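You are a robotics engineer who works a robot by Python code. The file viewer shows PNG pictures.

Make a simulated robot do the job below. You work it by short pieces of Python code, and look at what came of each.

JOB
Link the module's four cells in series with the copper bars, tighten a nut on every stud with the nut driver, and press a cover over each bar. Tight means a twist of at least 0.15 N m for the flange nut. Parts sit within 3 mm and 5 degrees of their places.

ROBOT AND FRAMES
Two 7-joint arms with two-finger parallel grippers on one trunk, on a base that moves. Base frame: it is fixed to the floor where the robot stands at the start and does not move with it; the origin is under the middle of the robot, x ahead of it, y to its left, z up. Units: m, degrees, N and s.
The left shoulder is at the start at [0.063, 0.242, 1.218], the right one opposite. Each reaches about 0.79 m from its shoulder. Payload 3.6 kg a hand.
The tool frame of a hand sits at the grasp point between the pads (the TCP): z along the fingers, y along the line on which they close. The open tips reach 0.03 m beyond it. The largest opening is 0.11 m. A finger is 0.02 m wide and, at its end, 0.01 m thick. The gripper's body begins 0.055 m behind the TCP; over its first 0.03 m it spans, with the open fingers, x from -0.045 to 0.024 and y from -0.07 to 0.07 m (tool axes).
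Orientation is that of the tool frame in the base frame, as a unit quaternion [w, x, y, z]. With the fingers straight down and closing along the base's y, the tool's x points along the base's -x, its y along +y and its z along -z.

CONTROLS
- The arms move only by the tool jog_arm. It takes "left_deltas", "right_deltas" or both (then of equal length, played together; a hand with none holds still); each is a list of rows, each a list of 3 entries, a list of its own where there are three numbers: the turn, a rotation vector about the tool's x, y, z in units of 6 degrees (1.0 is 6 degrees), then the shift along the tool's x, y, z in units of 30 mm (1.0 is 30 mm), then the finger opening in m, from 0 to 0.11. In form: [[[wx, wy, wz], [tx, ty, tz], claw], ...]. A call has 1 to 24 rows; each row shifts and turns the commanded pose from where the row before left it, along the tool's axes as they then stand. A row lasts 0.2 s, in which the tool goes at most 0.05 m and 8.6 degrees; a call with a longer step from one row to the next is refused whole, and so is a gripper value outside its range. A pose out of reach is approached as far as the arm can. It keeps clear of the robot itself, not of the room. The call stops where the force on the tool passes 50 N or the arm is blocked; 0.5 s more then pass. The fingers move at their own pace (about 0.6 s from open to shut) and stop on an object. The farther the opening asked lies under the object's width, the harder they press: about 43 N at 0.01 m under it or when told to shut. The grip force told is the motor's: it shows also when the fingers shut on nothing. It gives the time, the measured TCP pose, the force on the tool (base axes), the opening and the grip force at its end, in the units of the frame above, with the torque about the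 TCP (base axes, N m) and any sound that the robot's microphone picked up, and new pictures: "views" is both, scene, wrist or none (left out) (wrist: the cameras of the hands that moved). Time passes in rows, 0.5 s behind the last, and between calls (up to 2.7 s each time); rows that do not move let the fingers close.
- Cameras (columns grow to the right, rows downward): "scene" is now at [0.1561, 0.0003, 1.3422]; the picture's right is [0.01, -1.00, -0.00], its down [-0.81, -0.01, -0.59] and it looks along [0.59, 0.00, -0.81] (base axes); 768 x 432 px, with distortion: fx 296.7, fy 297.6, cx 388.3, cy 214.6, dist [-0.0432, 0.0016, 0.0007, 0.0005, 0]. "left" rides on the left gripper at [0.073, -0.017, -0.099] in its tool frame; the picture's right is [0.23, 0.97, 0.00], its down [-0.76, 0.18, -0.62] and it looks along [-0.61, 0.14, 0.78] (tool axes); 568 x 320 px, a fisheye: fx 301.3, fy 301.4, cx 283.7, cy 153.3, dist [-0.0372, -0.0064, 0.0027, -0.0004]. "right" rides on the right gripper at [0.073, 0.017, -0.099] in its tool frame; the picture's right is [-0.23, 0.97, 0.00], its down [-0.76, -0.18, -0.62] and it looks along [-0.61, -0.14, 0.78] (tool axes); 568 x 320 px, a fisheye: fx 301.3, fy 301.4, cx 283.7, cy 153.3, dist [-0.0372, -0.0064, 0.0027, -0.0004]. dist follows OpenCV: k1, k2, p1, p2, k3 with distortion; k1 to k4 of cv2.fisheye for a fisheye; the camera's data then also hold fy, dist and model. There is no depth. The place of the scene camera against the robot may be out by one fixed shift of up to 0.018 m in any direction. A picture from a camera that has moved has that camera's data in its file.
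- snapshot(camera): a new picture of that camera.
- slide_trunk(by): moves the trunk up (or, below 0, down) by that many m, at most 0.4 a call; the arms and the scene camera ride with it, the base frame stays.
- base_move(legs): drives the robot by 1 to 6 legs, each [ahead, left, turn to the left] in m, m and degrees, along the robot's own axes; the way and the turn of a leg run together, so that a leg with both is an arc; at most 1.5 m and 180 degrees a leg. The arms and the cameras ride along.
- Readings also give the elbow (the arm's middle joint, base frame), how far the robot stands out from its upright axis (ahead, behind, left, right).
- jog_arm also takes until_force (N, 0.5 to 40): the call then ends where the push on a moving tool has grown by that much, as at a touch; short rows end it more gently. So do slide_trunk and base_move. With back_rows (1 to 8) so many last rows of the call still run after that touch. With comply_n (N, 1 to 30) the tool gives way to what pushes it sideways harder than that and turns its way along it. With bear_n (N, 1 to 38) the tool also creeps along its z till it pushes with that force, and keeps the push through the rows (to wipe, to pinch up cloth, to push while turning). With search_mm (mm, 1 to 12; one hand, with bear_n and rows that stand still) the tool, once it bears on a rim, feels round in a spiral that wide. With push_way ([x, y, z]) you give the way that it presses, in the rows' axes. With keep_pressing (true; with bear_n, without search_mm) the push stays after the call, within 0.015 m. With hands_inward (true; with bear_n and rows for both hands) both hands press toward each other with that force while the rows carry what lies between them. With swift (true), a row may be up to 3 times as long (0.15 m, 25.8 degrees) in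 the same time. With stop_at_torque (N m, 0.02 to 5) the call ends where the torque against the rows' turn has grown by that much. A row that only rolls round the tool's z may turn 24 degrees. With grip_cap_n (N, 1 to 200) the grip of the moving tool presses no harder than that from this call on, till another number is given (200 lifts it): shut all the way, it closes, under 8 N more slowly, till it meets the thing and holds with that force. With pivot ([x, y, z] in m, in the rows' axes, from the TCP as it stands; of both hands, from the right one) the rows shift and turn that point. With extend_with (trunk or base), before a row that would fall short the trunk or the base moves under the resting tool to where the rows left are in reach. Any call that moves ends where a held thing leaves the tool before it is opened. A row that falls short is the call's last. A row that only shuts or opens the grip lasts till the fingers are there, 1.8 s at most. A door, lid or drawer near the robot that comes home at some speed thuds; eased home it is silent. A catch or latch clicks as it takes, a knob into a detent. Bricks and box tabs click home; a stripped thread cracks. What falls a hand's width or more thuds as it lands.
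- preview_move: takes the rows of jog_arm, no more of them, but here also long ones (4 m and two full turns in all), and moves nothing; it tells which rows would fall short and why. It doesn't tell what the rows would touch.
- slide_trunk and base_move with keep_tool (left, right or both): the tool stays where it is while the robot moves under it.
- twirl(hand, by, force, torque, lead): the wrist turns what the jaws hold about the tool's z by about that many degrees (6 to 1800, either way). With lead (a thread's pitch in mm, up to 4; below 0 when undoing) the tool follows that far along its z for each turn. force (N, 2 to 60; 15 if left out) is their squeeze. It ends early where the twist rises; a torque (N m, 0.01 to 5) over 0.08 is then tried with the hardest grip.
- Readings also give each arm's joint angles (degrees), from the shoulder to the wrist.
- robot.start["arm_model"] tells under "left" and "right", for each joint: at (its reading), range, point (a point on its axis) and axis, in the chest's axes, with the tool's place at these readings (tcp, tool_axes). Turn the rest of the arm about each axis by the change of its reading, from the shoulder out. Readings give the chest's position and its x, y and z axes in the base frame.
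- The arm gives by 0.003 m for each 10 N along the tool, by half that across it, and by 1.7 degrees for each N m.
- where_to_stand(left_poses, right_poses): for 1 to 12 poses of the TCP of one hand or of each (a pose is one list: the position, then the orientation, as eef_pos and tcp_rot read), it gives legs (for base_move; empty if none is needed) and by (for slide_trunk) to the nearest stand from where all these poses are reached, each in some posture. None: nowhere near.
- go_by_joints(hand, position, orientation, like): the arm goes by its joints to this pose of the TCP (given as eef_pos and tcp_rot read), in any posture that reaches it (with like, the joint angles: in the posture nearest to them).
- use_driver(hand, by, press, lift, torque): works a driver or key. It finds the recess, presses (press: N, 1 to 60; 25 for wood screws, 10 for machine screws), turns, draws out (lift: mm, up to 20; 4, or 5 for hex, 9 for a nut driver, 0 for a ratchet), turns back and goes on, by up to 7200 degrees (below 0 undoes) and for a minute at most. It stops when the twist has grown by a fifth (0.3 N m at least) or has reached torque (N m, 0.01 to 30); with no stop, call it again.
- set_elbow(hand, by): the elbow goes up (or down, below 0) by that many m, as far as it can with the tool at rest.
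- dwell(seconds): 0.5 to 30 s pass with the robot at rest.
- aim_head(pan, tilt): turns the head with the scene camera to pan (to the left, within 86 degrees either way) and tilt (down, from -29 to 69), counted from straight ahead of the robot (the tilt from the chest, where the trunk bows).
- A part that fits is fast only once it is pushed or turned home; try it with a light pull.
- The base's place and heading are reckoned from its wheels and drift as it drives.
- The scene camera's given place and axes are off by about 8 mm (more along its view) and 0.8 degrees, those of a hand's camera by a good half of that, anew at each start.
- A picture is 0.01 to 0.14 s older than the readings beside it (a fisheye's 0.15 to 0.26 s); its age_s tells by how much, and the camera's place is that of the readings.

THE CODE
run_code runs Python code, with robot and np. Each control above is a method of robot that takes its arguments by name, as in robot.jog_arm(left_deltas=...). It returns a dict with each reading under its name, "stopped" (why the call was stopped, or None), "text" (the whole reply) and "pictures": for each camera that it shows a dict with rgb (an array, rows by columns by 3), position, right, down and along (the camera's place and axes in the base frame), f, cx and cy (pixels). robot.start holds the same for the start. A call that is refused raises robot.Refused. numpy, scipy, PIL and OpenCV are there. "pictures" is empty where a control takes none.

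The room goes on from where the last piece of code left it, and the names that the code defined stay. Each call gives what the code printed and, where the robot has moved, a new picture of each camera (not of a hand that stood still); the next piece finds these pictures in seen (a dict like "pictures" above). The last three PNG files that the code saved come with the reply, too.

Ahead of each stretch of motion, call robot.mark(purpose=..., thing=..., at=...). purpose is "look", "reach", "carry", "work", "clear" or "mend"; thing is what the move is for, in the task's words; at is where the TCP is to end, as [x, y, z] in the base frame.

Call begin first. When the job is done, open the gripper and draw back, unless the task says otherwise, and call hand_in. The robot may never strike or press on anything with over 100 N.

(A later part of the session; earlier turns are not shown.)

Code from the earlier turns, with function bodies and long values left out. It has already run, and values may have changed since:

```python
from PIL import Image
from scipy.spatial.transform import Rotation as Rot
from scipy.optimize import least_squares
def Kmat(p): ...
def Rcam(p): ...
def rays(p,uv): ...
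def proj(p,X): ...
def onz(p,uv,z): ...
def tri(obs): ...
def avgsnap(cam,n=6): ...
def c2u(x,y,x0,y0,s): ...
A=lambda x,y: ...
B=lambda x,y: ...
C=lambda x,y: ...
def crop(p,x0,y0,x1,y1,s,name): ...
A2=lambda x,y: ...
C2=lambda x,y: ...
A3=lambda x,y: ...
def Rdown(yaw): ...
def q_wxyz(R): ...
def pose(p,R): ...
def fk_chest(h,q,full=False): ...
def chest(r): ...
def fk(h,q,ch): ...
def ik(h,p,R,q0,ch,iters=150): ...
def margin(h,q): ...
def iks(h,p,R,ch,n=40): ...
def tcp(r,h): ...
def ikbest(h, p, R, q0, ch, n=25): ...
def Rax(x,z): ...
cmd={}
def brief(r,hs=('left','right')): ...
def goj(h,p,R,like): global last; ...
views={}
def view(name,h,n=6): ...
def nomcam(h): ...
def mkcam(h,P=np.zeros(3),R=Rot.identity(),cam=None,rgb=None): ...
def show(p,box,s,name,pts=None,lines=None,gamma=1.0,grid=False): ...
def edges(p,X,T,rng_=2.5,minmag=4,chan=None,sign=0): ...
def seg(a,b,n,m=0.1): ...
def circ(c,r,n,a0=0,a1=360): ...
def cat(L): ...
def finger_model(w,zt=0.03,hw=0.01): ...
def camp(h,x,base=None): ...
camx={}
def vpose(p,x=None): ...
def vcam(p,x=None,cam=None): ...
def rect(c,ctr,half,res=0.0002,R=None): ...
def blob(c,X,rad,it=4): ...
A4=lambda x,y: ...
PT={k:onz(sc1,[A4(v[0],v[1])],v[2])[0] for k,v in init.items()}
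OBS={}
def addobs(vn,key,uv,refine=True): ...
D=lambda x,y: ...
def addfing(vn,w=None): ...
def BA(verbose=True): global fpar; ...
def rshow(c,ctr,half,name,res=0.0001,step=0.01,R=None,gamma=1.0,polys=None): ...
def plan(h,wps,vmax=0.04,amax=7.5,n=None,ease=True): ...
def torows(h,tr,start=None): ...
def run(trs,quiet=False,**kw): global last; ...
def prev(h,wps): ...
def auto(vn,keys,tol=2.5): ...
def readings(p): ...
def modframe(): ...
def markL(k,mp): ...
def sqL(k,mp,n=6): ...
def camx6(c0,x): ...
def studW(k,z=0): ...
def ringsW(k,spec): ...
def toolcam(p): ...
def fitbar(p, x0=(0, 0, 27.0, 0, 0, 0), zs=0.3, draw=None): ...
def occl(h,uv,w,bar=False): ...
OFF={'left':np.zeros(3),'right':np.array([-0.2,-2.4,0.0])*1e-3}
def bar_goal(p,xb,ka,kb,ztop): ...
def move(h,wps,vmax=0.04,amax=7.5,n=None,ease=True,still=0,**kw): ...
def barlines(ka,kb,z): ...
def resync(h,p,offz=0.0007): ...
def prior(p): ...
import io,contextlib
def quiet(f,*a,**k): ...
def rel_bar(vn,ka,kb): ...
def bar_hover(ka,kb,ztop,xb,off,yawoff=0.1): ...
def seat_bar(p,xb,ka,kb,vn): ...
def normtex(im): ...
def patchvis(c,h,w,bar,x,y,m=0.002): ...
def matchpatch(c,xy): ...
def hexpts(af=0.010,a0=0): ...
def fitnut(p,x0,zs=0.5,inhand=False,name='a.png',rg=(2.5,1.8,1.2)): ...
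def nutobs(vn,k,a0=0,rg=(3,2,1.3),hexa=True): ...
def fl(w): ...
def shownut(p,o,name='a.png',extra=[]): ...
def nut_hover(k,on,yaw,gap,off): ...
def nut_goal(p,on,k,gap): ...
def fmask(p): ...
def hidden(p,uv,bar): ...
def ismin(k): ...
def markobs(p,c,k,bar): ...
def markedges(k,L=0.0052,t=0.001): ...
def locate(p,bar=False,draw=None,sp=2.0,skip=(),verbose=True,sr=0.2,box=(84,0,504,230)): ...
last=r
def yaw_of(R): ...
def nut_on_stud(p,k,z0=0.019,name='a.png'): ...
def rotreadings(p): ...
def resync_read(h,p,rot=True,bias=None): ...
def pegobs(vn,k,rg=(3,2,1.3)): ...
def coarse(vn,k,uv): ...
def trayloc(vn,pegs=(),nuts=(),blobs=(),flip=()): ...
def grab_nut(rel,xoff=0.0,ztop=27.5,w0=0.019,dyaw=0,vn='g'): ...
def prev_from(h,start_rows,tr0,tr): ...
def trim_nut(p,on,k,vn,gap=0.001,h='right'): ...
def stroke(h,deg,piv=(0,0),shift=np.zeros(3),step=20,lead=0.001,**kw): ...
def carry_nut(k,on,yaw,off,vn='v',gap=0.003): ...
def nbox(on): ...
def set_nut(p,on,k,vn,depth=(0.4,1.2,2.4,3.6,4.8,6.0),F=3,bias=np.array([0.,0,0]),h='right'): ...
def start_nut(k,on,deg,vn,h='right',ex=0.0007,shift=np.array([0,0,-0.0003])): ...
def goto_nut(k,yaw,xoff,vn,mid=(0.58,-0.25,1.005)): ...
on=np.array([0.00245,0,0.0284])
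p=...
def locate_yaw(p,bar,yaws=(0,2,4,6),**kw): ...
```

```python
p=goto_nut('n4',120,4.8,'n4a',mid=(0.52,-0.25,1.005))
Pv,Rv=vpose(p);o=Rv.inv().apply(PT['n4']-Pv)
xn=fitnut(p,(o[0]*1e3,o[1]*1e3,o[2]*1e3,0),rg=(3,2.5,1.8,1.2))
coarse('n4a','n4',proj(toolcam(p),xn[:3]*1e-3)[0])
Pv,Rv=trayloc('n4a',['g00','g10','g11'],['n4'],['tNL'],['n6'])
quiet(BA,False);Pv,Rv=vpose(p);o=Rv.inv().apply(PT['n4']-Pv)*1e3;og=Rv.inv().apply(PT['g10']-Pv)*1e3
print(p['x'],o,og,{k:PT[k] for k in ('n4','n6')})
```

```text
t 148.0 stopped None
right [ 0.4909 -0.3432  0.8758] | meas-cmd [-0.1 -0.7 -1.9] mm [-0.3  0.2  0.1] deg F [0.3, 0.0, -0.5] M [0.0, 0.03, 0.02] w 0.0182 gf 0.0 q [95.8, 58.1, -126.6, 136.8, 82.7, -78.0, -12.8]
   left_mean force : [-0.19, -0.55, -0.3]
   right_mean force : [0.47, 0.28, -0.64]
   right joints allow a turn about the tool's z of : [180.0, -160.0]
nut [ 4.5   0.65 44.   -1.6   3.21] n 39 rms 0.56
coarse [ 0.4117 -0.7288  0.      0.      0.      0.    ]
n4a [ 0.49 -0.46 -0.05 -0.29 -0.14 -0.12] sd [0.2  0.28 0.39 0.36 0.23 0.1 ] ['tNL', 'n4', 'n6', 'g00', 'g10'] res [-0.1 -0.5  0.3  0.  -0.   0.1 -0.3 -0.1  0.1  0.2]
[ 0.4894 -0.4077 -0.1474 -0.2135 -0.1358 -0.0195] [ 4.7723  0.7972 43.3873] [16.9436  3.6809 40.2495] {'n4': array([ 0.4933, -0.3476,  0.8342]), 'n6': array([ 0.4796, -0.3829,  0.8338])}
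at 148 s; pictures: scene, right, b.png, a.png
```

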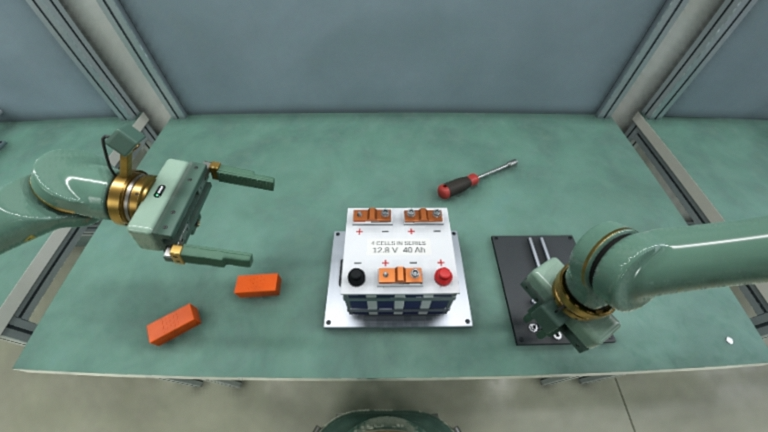

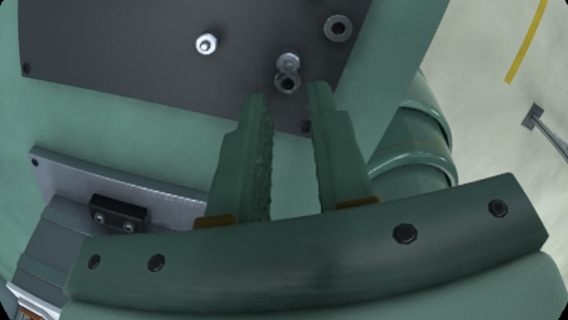

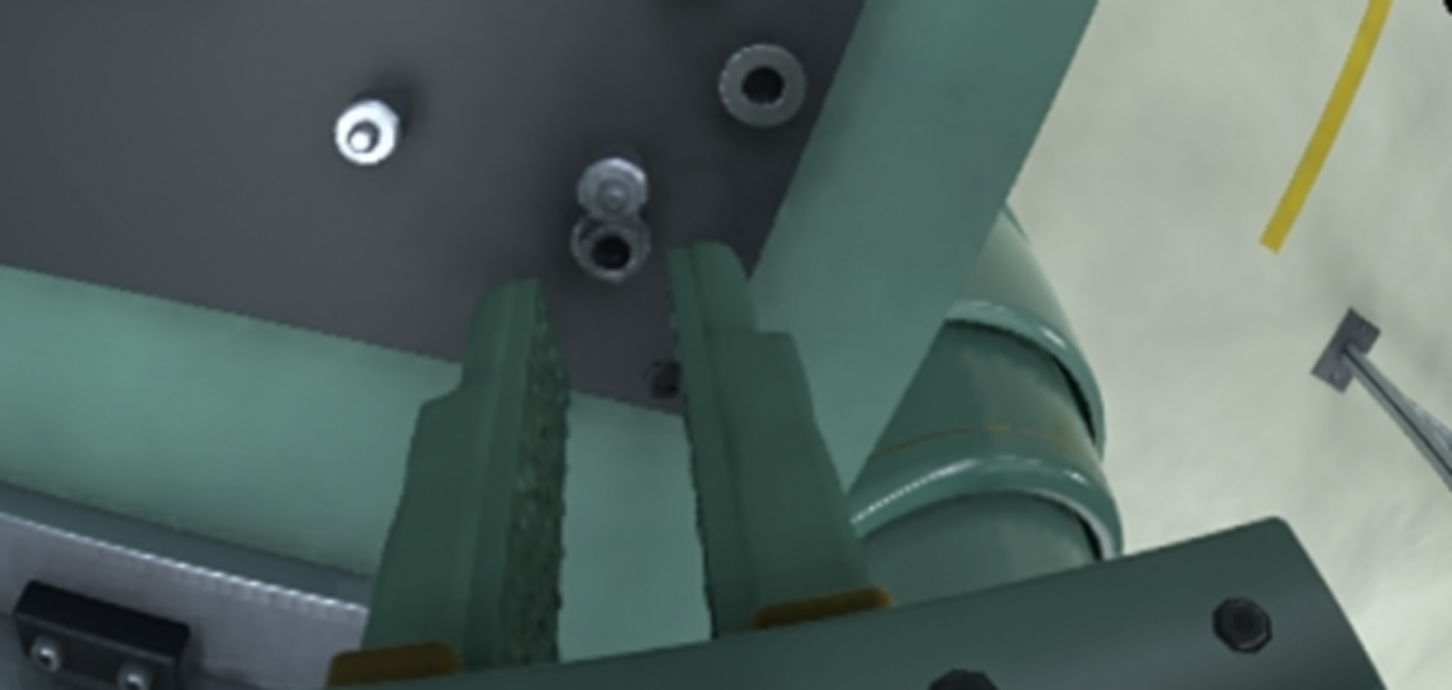

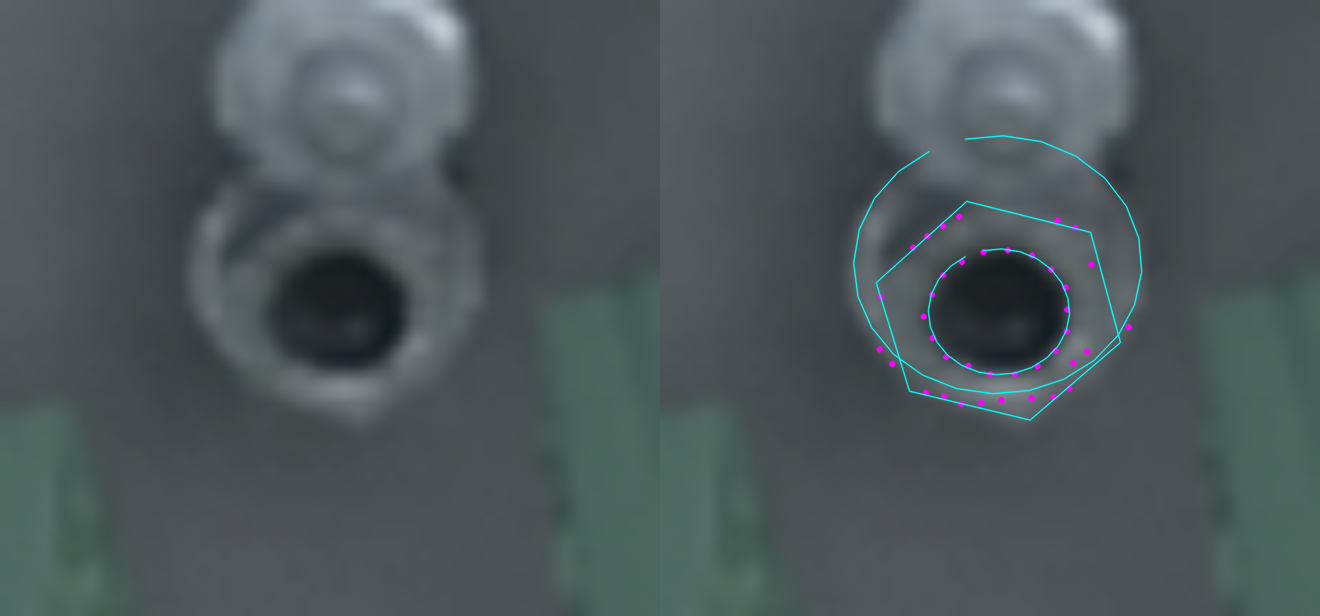

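```python
p=grab_nut([4.7,0.8,43.7],xoff=5.0,w0=0.018,vn='n4g');p['x']=views['n4a']['x'].copy()
Pv,Rv=trayloc('n4g',['g00','g10','g11'],[],['tFL'],['n6']);on=Rv.inv().apply(PT['n4']-Pv);print(on*1e3);shownut(p,on*[1,0,1])
```

```text
t 149.8 stopped None
right [ 0.4891 -0.3452  0.8594] | meas-cmd [-1.  -2.5 -2.1] mm [-0.3  0.2 -0.2] deg F [-0.5, 0.5, 0.2] M [-0.02, -0.02, 0.01] w 0.0092 gf 20.4 q [91.0, 57.8, -125.0, 134.7, 79.6, -77.5, -13.0]
   left_mean force : [0.02, 0.07, 0.22]
   right_mean force : [0.25, -0.17, -0.19]
   right joints allow a turn about the tool's z of : [180.0, -160.0]
n4g [-0.11 -0.31 -0.2  -0.04  0.05 -0.15] sd [0.08 0.13 0.25 0.2  0.1  0.06] ['tFL', 'n6', 'g00', 'g10'] res [ 0.  -0.   0.1  0.1 -0.   0.  -0.  -0.1]
[ 5.6464 -0.5236 27.1127]
at 150 s; pictures: scene, right, a.png
```

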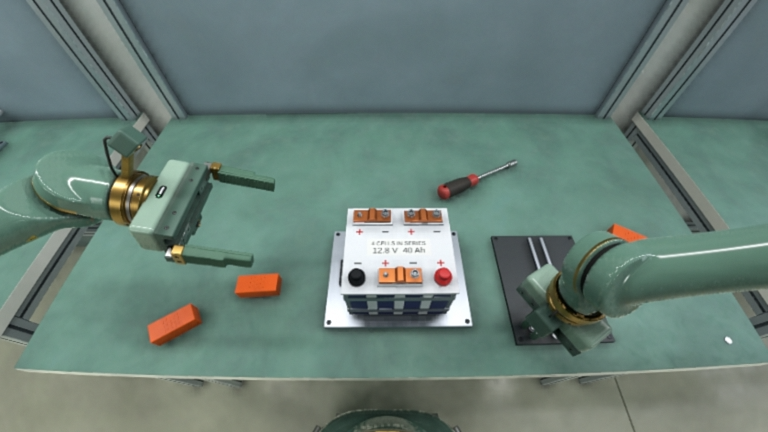

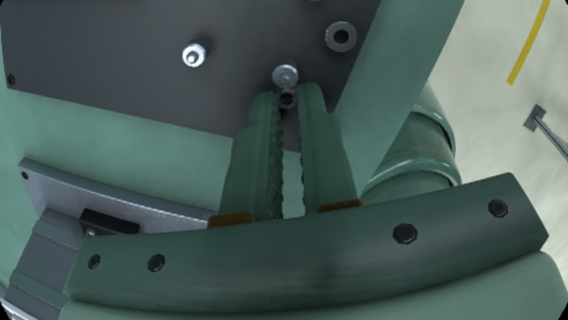

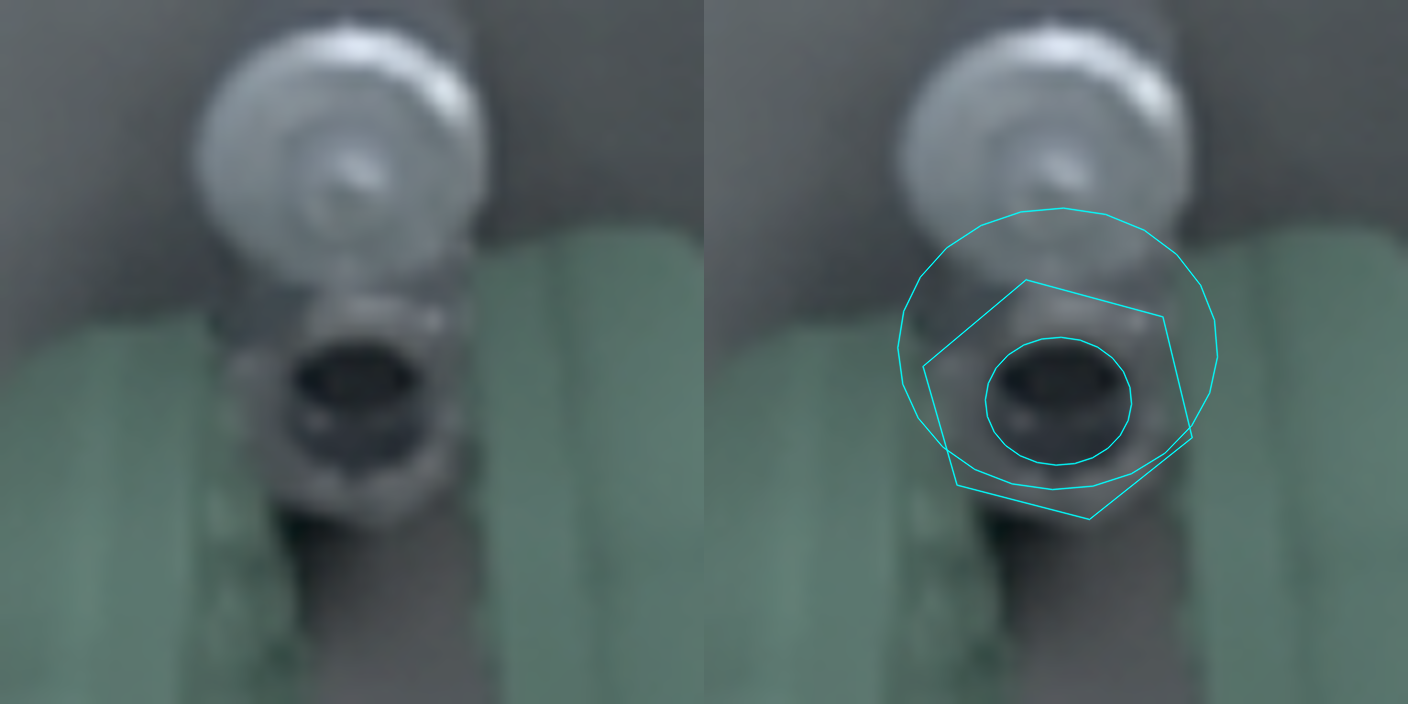

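```python
on=np.array([0.00525,0,0.0273])
def carry_nut(k,on,yaw,off,vn='v',gap=0.003,lean=0):
    P,R=cmd['right'];Ph,Rh=nut_hover(k,on,yaw,gap,off);y0=yaw_of(R)%360
    robot.mark(purpose="carry",thing="flange nut",at=list(Ph-[0,0,0.005]))
    a=np.array([P[0]+0.15*(Ph[0]-P[0]),P[1]+0.12*(Ph[1]-P[1]),0.965]);b=np.array([P[0]+0.7*(Ph[0]-P[0]),min(-0.24,Ph[1]-0.06),1.015])
    Y=lambda f:Rdown(y0+f*(yaw-y0))
    move('right',[(P+[0,0,0.025]+R.apply([lean,0,0]),R),(a,Y(0.25)),(b,Y(0.6)),(Ph+[0,-0.008,0.018],Y(0.97)),(Ph,Rh)],amax=8.2,still=2)
    p=view(vn,'right');OFF['right']=off.copy();locate(p,nbox(on),'b.png');nut_goal(p,on,k,gap)
    Pl,Rl=p['loc'];st=[proj(toolcam(p),Rl.inv().apply(L-Pl)) for L in ringsW(k,[(0.0185,0.003),(0.011,0.003)])]
    shownut(p,on,'a.png',st+[proj(toolcam(p),circ(on+[0,0,0.006],0.003,24)[0])]);return p
p=carry_nut('N2',on,235,np.array([0.5,-0.6,0.5])*1e-3,vn='n4c',lean=-0.003)
```

```text
t 153.7 stopped None
right [ 0.5335 -0.1031  0.9879] | meas-cmd [ 0.6  0.  -1.2] mm [-0.3  0.4  0. ] deg F [0.9, 0.3, -0.4] M [0.05, 0.03, 0.02] w 0.0092 gf 20.0 q [99.0, 12.8, -100.1, 116.1, 117.4, -96.6, -102.6]
   left_mean force : [-0.41, 0.5, 0.08]
   right_mean force : [0.35, 0.36, -0.33]
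   right joints allow a turn about the tool's z of : [330.0, -100.0]
loc [ 1.21 -0.78  0.09 -0.79  0.15  0.03] sd [0.2  0.15 0.45 0.23 0.17 0.08] marks 5 label 7 rms 0.14 edges 0 
shift [-0.61  0.64  0.48]
at 154 s; pictures: scene, right, b.png, a.png
```

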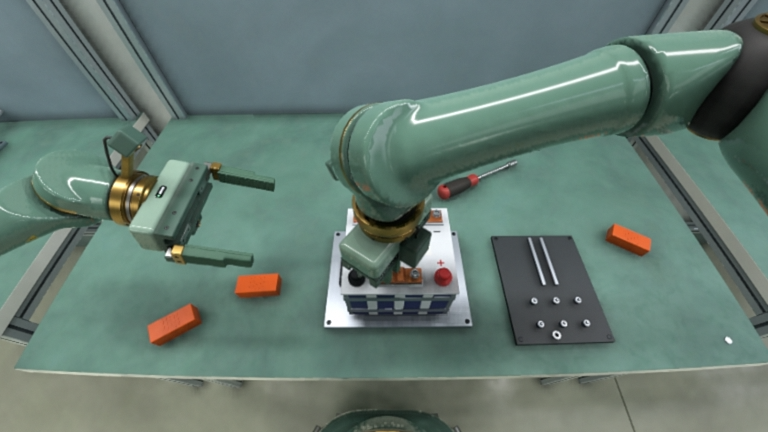

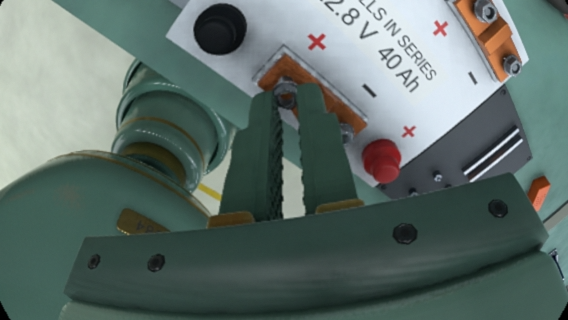

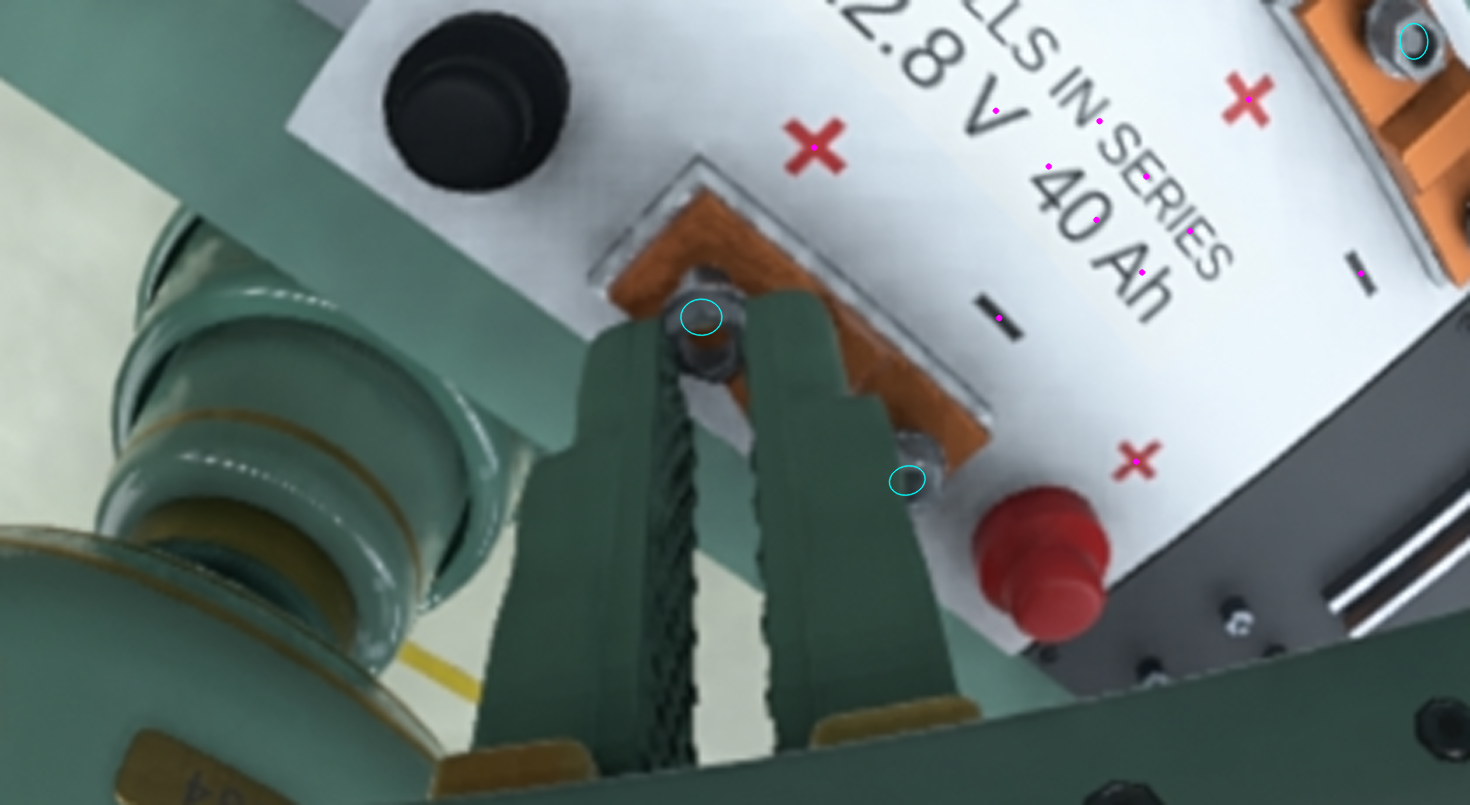

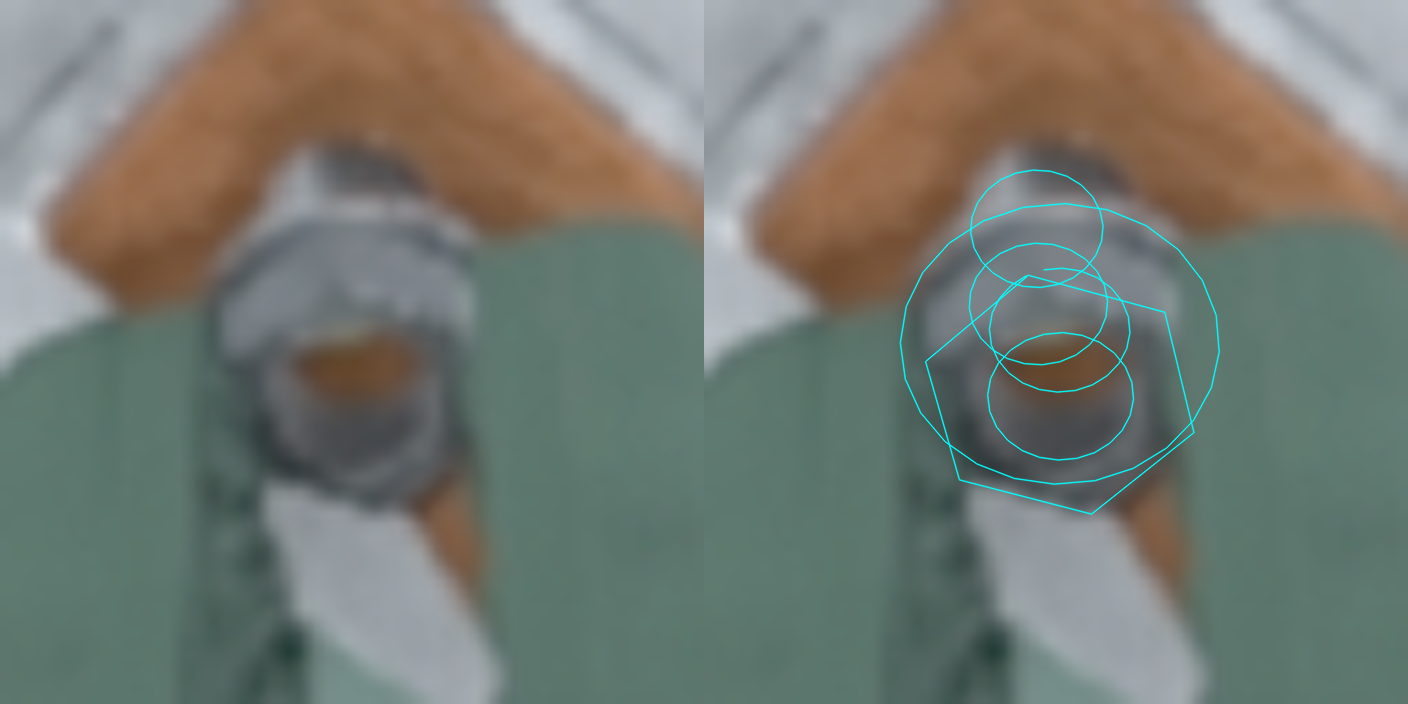

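```python
on=np.array([0.0051,0,0.0273])
q=set_nut(p,on,'N2','n4d',depth=(0,1.2,2.4,3.6,4.8,6.0))
```

```text
shift [-0.53  0.76 -0.52]
t 155.6 stopped stopped in row 6 (right hand): the force on the tool changed by as much as was asked; the commanded pose now lies on the row's line, as far along as the tool got
right [ 0.5338 -0.1034  0.9813] | meas-cmd [ 1.4 -1.  -1.3] mm [-0.3  0.3 -0.2] deg F [1.9, -2.0, 1.5] M [0.0, -0.12, -0.02] w 0.0092 gf 20.0 q [98.3, 12.7, -100.6, 116.2, 116.2, -96.3, -102.2]
   right joints allow a turn about the tool's z of : [340.0, -100.0]
   stopped in row 6 (right hand) : the force on the tool changed by as much as was asked; the commanded pose now lies on the row's line, as far along as the tool got
loc [ 1.1  -0.97  0.25 -0.78  0.14  0.04] sd [0.17 0.13 0.44 0.21 0.16 0.07] marks 5 label 8 rms 0.13 edges 0 
shift [0.1  0.18 3.83]
readings-loc [[0.3, -0.0, -1.5], [-0.5, 1.2, -0.7], [-1.6, 0.5, -0.7]]
at 156 s; pictures: scene, right, b.png, a.png
```

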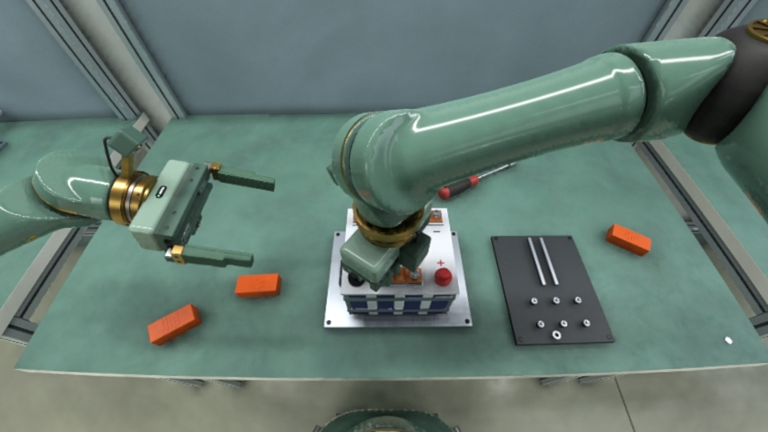

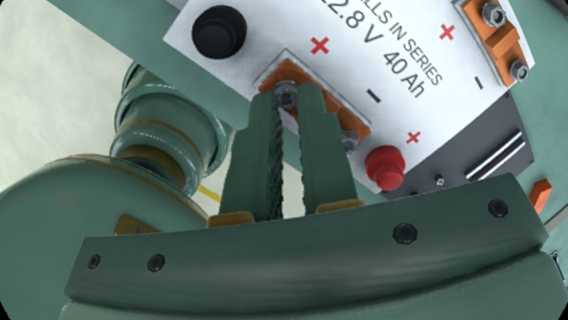

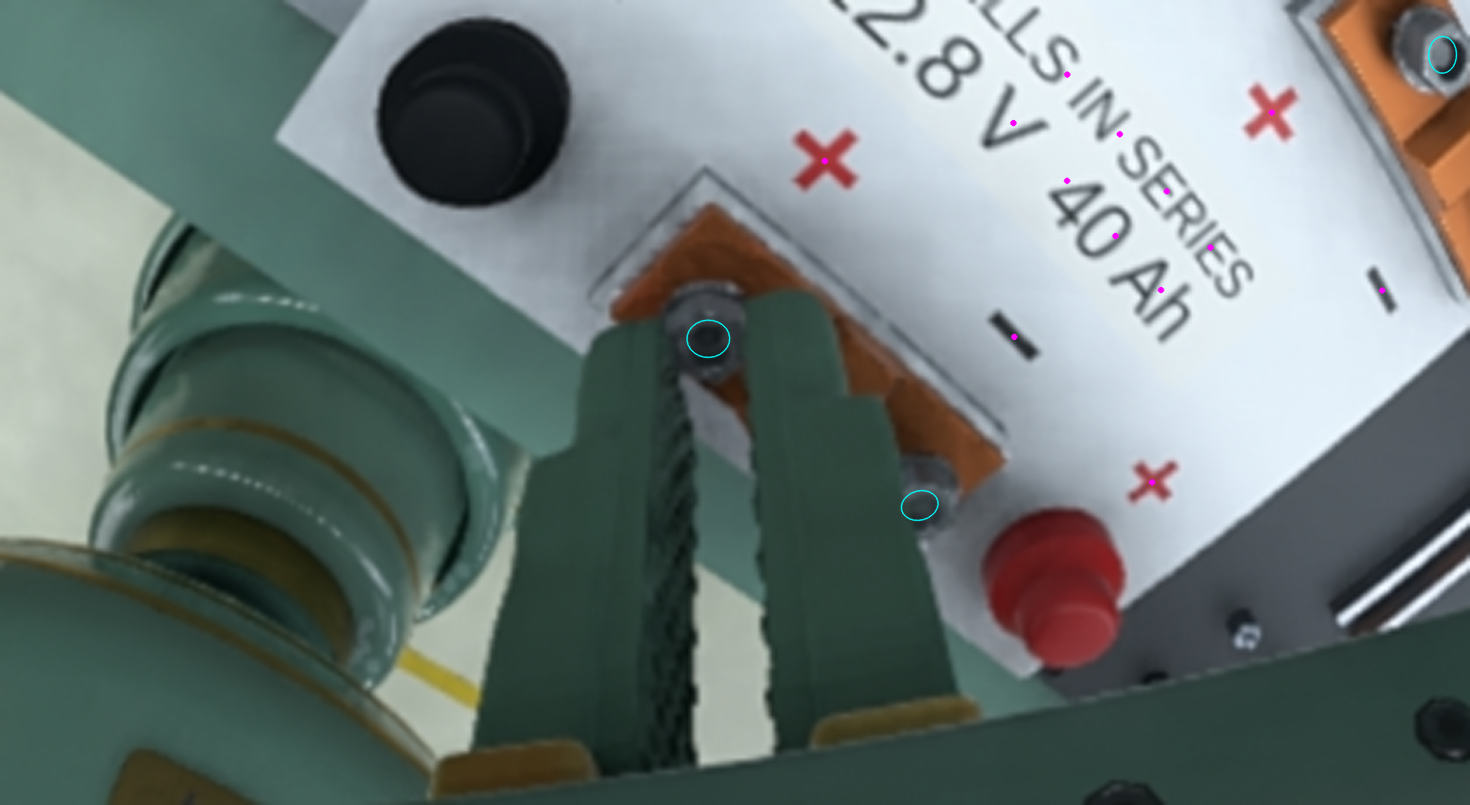

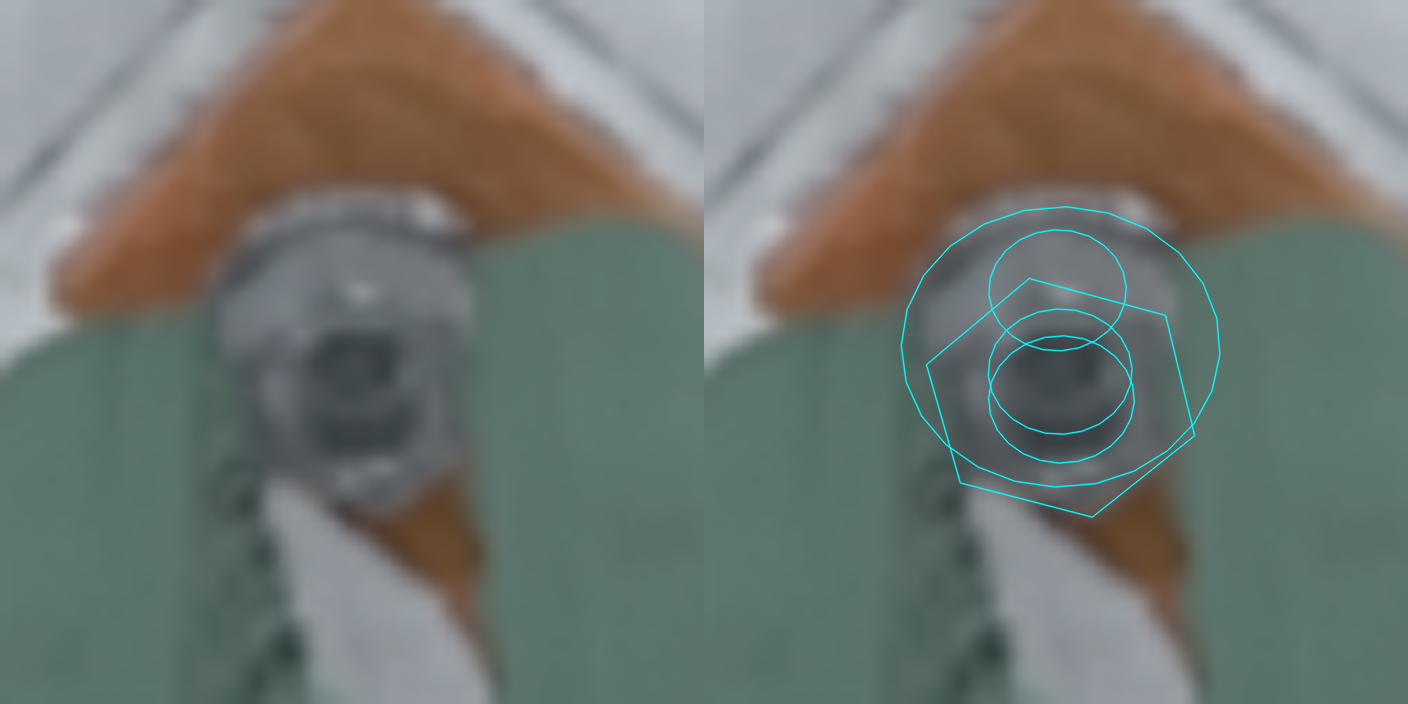

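```python
def start_nut(k,on,deg,vn,h='right',ex=0.0007,shift=np.array([0,0,-0.0003])):
    robot.mark(purpose="work",thing="flange nut",at=list(cmd[h][0]-[0,0,0.001]))
    t=stroke(h,deg,piv=(on[0]+ex,on[1]),shift=shift)
    r=run({h:t})
    p=view(vn,h);locate_yaw(p,nbox(on));nut_goal(p,on,k,0)
    Pl,Rl=p['loc'];st=[proj(toolcam(p),Rl.inv().apply(L-Pl)) for L in ringsW(k,[(0.0185,0.003),(0.011,0.003)])]
    shownut(p,on,'a.png',st);return p
OFF['right']=np.array([0,-0.7,0.7])*1e-3
p=start_nut('N2',on,240,'n4e',ex=0.0005,shift=np.array([0.0002,-0.0002,0]))
```

```text
t 158.7 stopped None
right [ 0.5431 -0.0996  0.981 ] | meas-cmd [ 1.7 -1.1 -0.5] mm [ 0.   0.2 -0.6] deg F [2.8, -2.3, 2.7] M [-0.03, -0.02, 0.02] w 0.0092 gf 20.6 q [132.1, -5.3, -132.2, 113.8, 129.5, -46.1, 109.1]
   right joints allow a turn about the tool's z of : [90.0, -340.0]
yaw lag 0 loc [ 0.64 -0.96  1.23 -0.14  0.33  1.9 ] sd [0.16 0.2  0.24 0.14 0.15 0.1 ] marks 4 label 0 rms 0.08 edges 18 0.18

shift [-0.3  -0.19  3.88]
at 159 s; pictures: scene, right, a.png
```

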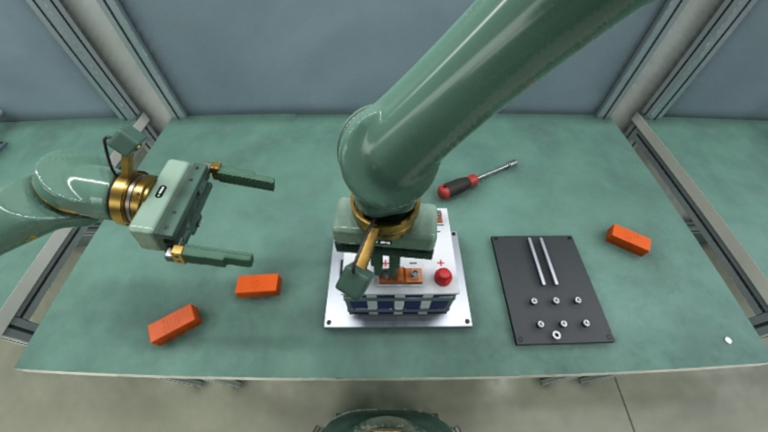

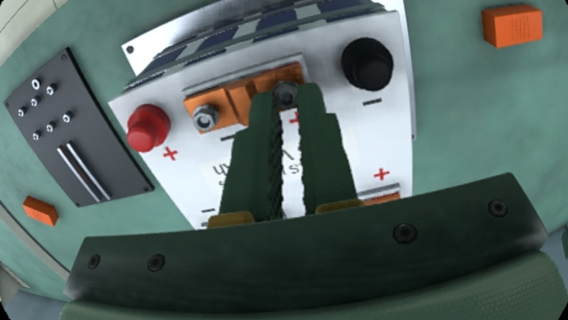

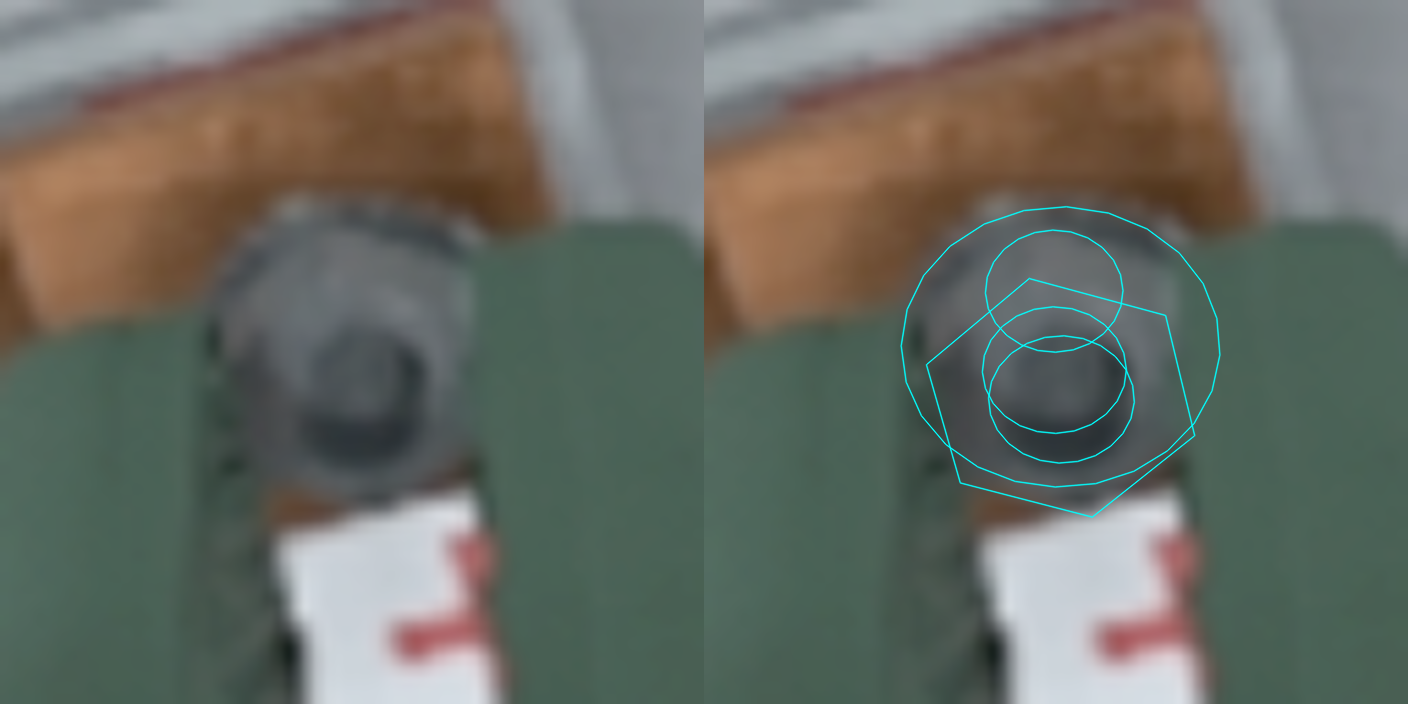

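```python
ch=chest(last)
RhR=Rax([-1,0,0],[0,1,0]);RhL=Rax([0,0,1],[0,-1,0])
q=np.array(last['right_joint angles'])
for p_,R_ in [([0.52,-0.25,1.005],Rdown(-3)),([0.495,-0.37,0.93],Rdown(0)),([0.478,-0.383,0.876],Rdown(0)),([0.50,-0.38,0.95],Rdown(0)),([0.55,-0.28,1.04],Rot.from_euler('x',45,degrees=True)*Rdown(0)),([0.58,-0.13,1.07],RhR)]:
    q,e,el=ik('right',p_,R_,q,ch);print(q.round(0),round(e,4),el.round(2))
print(ik('left',[0.58,-0.07,1.07],RhL,last['left_joint angles'],ch))
P,R=cmd['right'];N=PT['n6'];H=N+[-0.0017,0.0005,0.043]
wps=[(P+[0,0,0.026],R),([0.525,-0.25,1.005],Rdown(-3)),([0.495,-0.372,0.93],Rdown(0)),(H,Rdown(0),0.021)]
prev('right',wps)
robot.mark(purpose="clear",thing="flange nut",at=list(P+[0,0,0.028]))
run({'right':[(P,R,0.019)]},quiet=True)
robot.mark(purpose="reach",thing="flange nut",at=list(H-[0,0,0.014]))
move('right',wps,still=2)
p=view('n6a','right');show(p,(84,0,568,230),3,'b.png');
```

```text
[ 142.   19. -145.  136.  115.  -44.  103.] 0.0 [ 0.49 -0.43  1.42]
[ 122.   60. -145.  141.   91.  -71.   99.] 0.0 [ 0.42 -0.61  1.27]
[ 109.   62. -145.  138.   77.  -67.  101.] 0.0 [ 0.42 -0.61  1.23]
[ 126.   64. -144.  141.   97.  -75.   95.] 0.0 [ 0.4  -0.62  1.27]
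[ 121.   71. -127.  131.  134.  -46.   49.] 0.0 [ 0.38 -0.63  1.25]
[ 57.  51. -73. 119. 162. -30.   5.] 0.0001 [ 0.43 -0.57  1.09]
(array([ 45.3439,  48.4135, -58.23  , 119.1686, -51.9697,  35.8538, -87.2411]), np.float64(4.054037769889076e-06), array([0.4131, 0.356 , 1.0549]))
every row is in reach
t 162.7 stopped None
right [ 0.4773 -0.3835  0.8768] | meas-cmd [-0.6 -1.1 -0. ] mm [-0.1  0.6  0.2] deg F [0.0, 0.5, -0.3] M [-0.03, -0.01, 0.0] w 0.0202 gf 0.0 q [91.2, 69.0, -123.7, 137.5, 81.1, -79.1, 97.9]
   left_mean force : [-0.11, -0.22, 0.1]
   right_mean force : [-0.17, 0.2, -0.64]
   right joints allow a turn about the tool's z of : [70.0, -270.0]
at 163 s; pictures: scene, right, b.png
```

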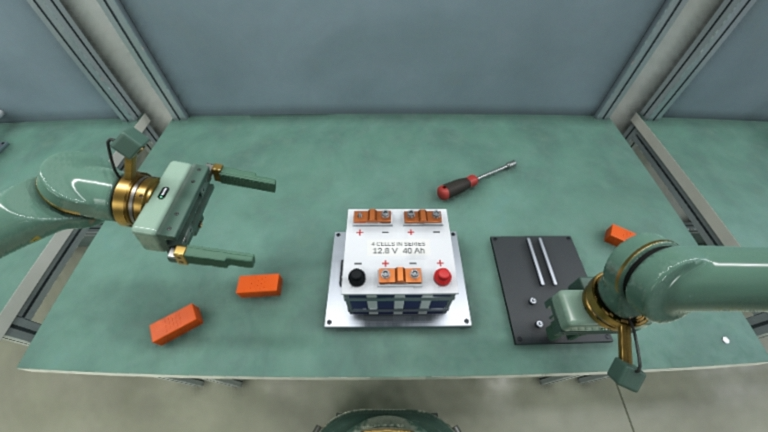

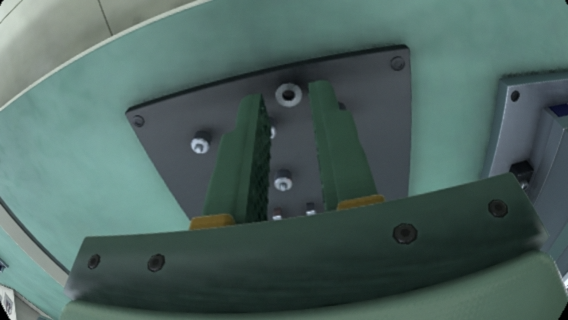

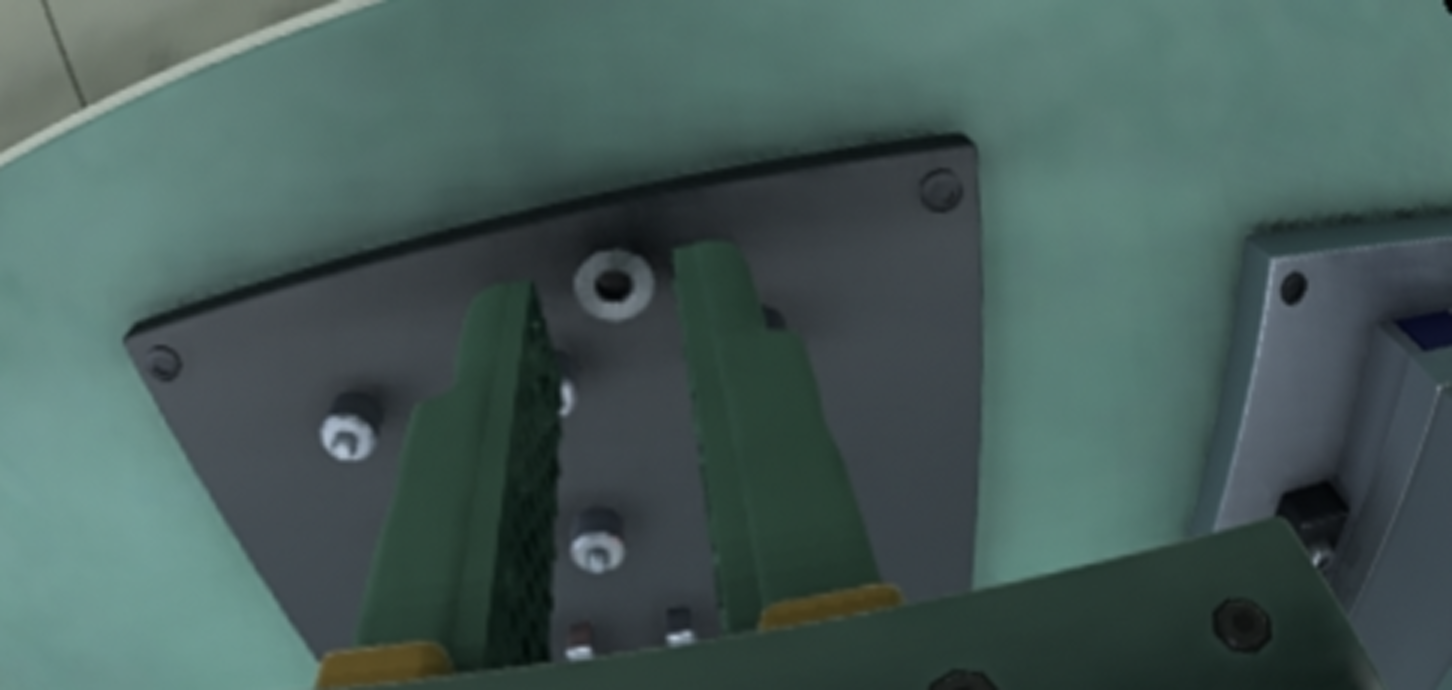

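```python
PT['g12']=np.array([0.4974,-0.4398,0.8371])
p=views['n6a'];coarse('n6a','n6',c2u(613,285,84,0,3))
Pv,Rv=trayloc('n6a',['g01','g12'],[],['tNL'],['n6']);o=Rv.inv().apply(PT['n6']-Pv)*1e3;print(o,PT['n6'])
def fitdisc(p,x0,zs=2,name='a.png'):
    c=toolcam(p);x0=np.array(x0,float);x=np.r_[x0,3.05]
    def model(x):
        X,T=cat([circ([0,0,0],0.00675,36),circ([0,0,0],x[3]*1e-3,18)]);return X+x[:3]*1e-3,T
    for r_ in (2.5,1.8,1.2):
        X,T=model(x);i,uv,n,mg=edges(c,X,T,r_,8)
        f=lambda x:np.r_[((proj(c,model(x)[0][i])-uv)*n).sum(1)/0.25,(x[2]-x0[2])/zs,(x[3]-3.05)/0.15]
        s=least_squares(f,x,loss='cauchy');x=s.x
    print('disc',x.round(2),len(i));u=proj(c,x[:3]*1e-3)[0].round().astype(int);box=(u[0]-30,u[1]-28,u[0]+30,u[1]+28)
    Image.fromarray(np.hstack([show(c,box,11,None,gamma=0.6),show(c,box,11,None,uv,[proj(c,model(x)[0][:36])],gamma=0.6)])).save(name);return x
fitdisc(p,o,0.4)
```

```text
coarse [ 0.6503 -0.237   0.      0.      0.      0.    ]
skip n6a tNL [397.3966  66.2275] [397.8276  61.9415]
skip n6a tNL [397.4816  66.309 ] [396.8414  62.8248]
n6a [-0.25 -0.04  1.84 -0.14  0.23  0.11] sd [0.45 0.22 0.82 0.24 0.36 0.14] ['n6', 'g01', 'g12'] res [ 0.1  0.1  0.1 -0.6 -0.4  0.1]
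[-2.129  -0.3542 44.83  ] [ 0.4796 -0.3829  0.8338]
disc [-1.81 -0.31 44.3   3.22] 54
at 163 s; pictures: a.png
```

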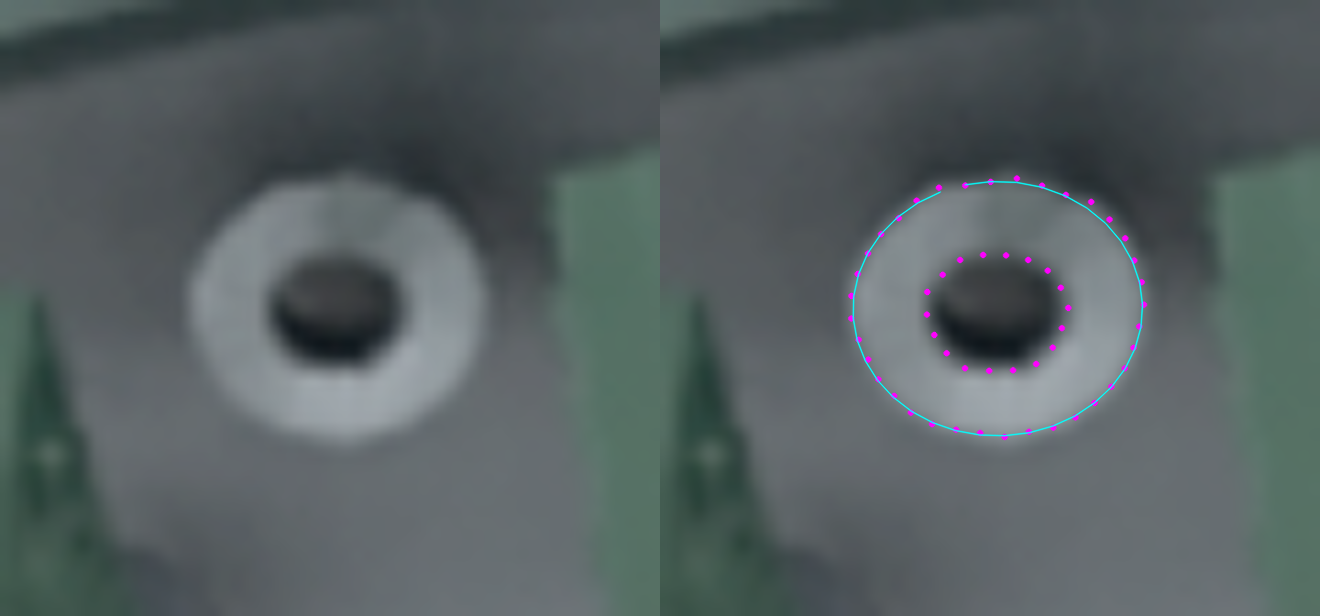

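```python
def circobs(vn,k,uv0,r0,dark=True):
    p=views[vn];c=vcam(p);W=onz(c,[uv0],PT[k][2])[0] if uv0 is not None else PT[k];x=np.array([0,0,r0]);X0,T=circ([0,0,0],1,28)
    for r_ in (2,1.5,1.2):
        X=W+X0*x[2]*1e-3+[x[0]*1e-3,x[1]*1e-3,0];u=proj(c,X);t=proj(c,X+1e-4*T)-u;no=proj(c,X+1e-4*X0)-u
        sgn=np.sign(np.median(t[:,1]*no[:,0]-t[:,0]*no[:,1]))*(1 if dark else -1)
        i,uv,n,mg=edges(c,X,T,r_,3,chan=[.33,.33,.33],sign=sgn)
        f=lambda x:np.r_[((proj(c,(W+X0*x[2]*1e-3+[x[0]*1e-3,x[1]*1e-3,0])[i])-uv)*n).sum(1)/0.25,(x[2]-r0)/0.3]
        s=least_squares(f,x,loss='cauchy');x=s.x
    print(vn,k,x.round(2),len(i));OBS[vn,k]=proj(c,W+[x[0]*1e-3,x[1]*1e-3,0])[0]
PT['pNR']=np.array([0.5035,-0.2362,0.8327])
circobs('n6a','pNR',c2u(1293,288,84,0,3),3.4);circobs('n2a','pNR',(40,149),3.4);circobs('n2g','pNR',(35,159),3.4)
circobs('n6a','tNL',c2u(941,190,84,0,3),3.6)
for v in ['r8','n2a','n2g','n5a','n5g','n3a','n3g']: circobs(v,'tNL',OBS[v,'tNL'],3.6)
OBS.pop(('n4a','tNL'))
circobs('n6a','tNR',c2u(163,363,84,0,3),3.6);circobs('n2a','tNR',c2u(815,316,84,0,3),3.6);circobs('n2g','tNR',(364,116),3.6)
PT['tNR'][2]=0.8285
pegobs('n2a','g01');quiet(BA,False);quiet(BA,False)
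p=views['n6a'];Pv,Rv=vpose(p);o=Rv.inv().apply(PT['n6']-Pv)*1e3;print(p['x'],o,{k:PT[k] for k in ['n6','tNL','tNR','pNR','g12','g01','n4','n3','n5']})
print({k:(proj(vcam(p),PT[k])[0]-OBS['n6a',k]).round(2) for k in PT if ('n6a',k) in OBS})
for v,k in [('n1g','n1'),('n1h','n1'),('n4g','n4'),('n3g','n3')]:
    Pv,Rv=vpose(views[v]);print(v,Rv.inv().apply(PT[k]-Pv)*1e3)
print(vpose(views['r3'])[0],camx['right'])
```

```text
n6a pNR [0.11 0.14 4.2 ] 28
n2a pNR [-0.19  1.49  4.22] 28
n2g pNR [0.6  0.16 4.18] 28
n6a tNL [ 0.05 -0.02  4.37] 28
r8 tNL [ 0.14 -0.12  4.06] 22
n2a tNL [ 0.01 -0.06  4.2 ] 28
n2g tNL [ 0.53 -0.16  4.28] 26
n5a tNL [ 0.15 -0.04  4.07] 23
n5g tNL [-0.08  0.15  4.2 ] 22
n3a tNL [ 0.34 -0.14  4.01] 28
n3g tNL [ 0.32 -0.12  4.02] 28
n6a tNR [-0.06 -0.06  4.48] 25
n2a tNR [-0.17 -0.24  4.23] 28
n2g tNR [ 0.27 -0.67  4.27] 27
n2a g01 [ 0.01 -0.02  5.32] 32 0.21
[ 0.0121 -0.074   0.6546 -0.0745  0.0276  0.0336] [-1.6462 -0.3082 43.9756] {'n6': array([ 0.4795, -0.3828,  0.8335]), 'tNL': array([ 0.4748, -0.3228,  0.8281]), 'tNR': array([ 0.4756, -0.4763,  0.8276]), 'pNR': array([ 0.5041, -0.2372,  0.8329]), 'g12': array([ 0.4972, -0.4392,  0.8367]), 'g01': array([ 0.5368, -0.3992,  0.8371]), 'n4': array([ 0.4931, -0.3474,  0.8338]), 'n3': array([ 0.5328, -0.3455,  0.834 ]), 'n5': array([ 0.6519, -0.3697,  0.8346])}
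{'tNL': array([-0.03,  0.06]), 'tNR': array([-0.07, -0.03]), 'pNR': array([ 0.01, -0.04]), 'n6': array([0.01, 0.01]), 'g01': array([ 0.07, -0.01]), 'g12': array([-0.,  0.])}
n1g [ 0.5672  0.8559 25.3939]
n1h [-0.405   0.1364 27.2467]
n4g [ 5.4442 -0.5316 27.4499]
n3g [ 2.448  -0.218  28.1966]
[ 0.5749 -0.4558  0.8592] [-4.2226 -3.0248  5.9707  0.1092 -0.2031  0.028 ]
at 163 s; pictures: none, as the robot has not moved
```

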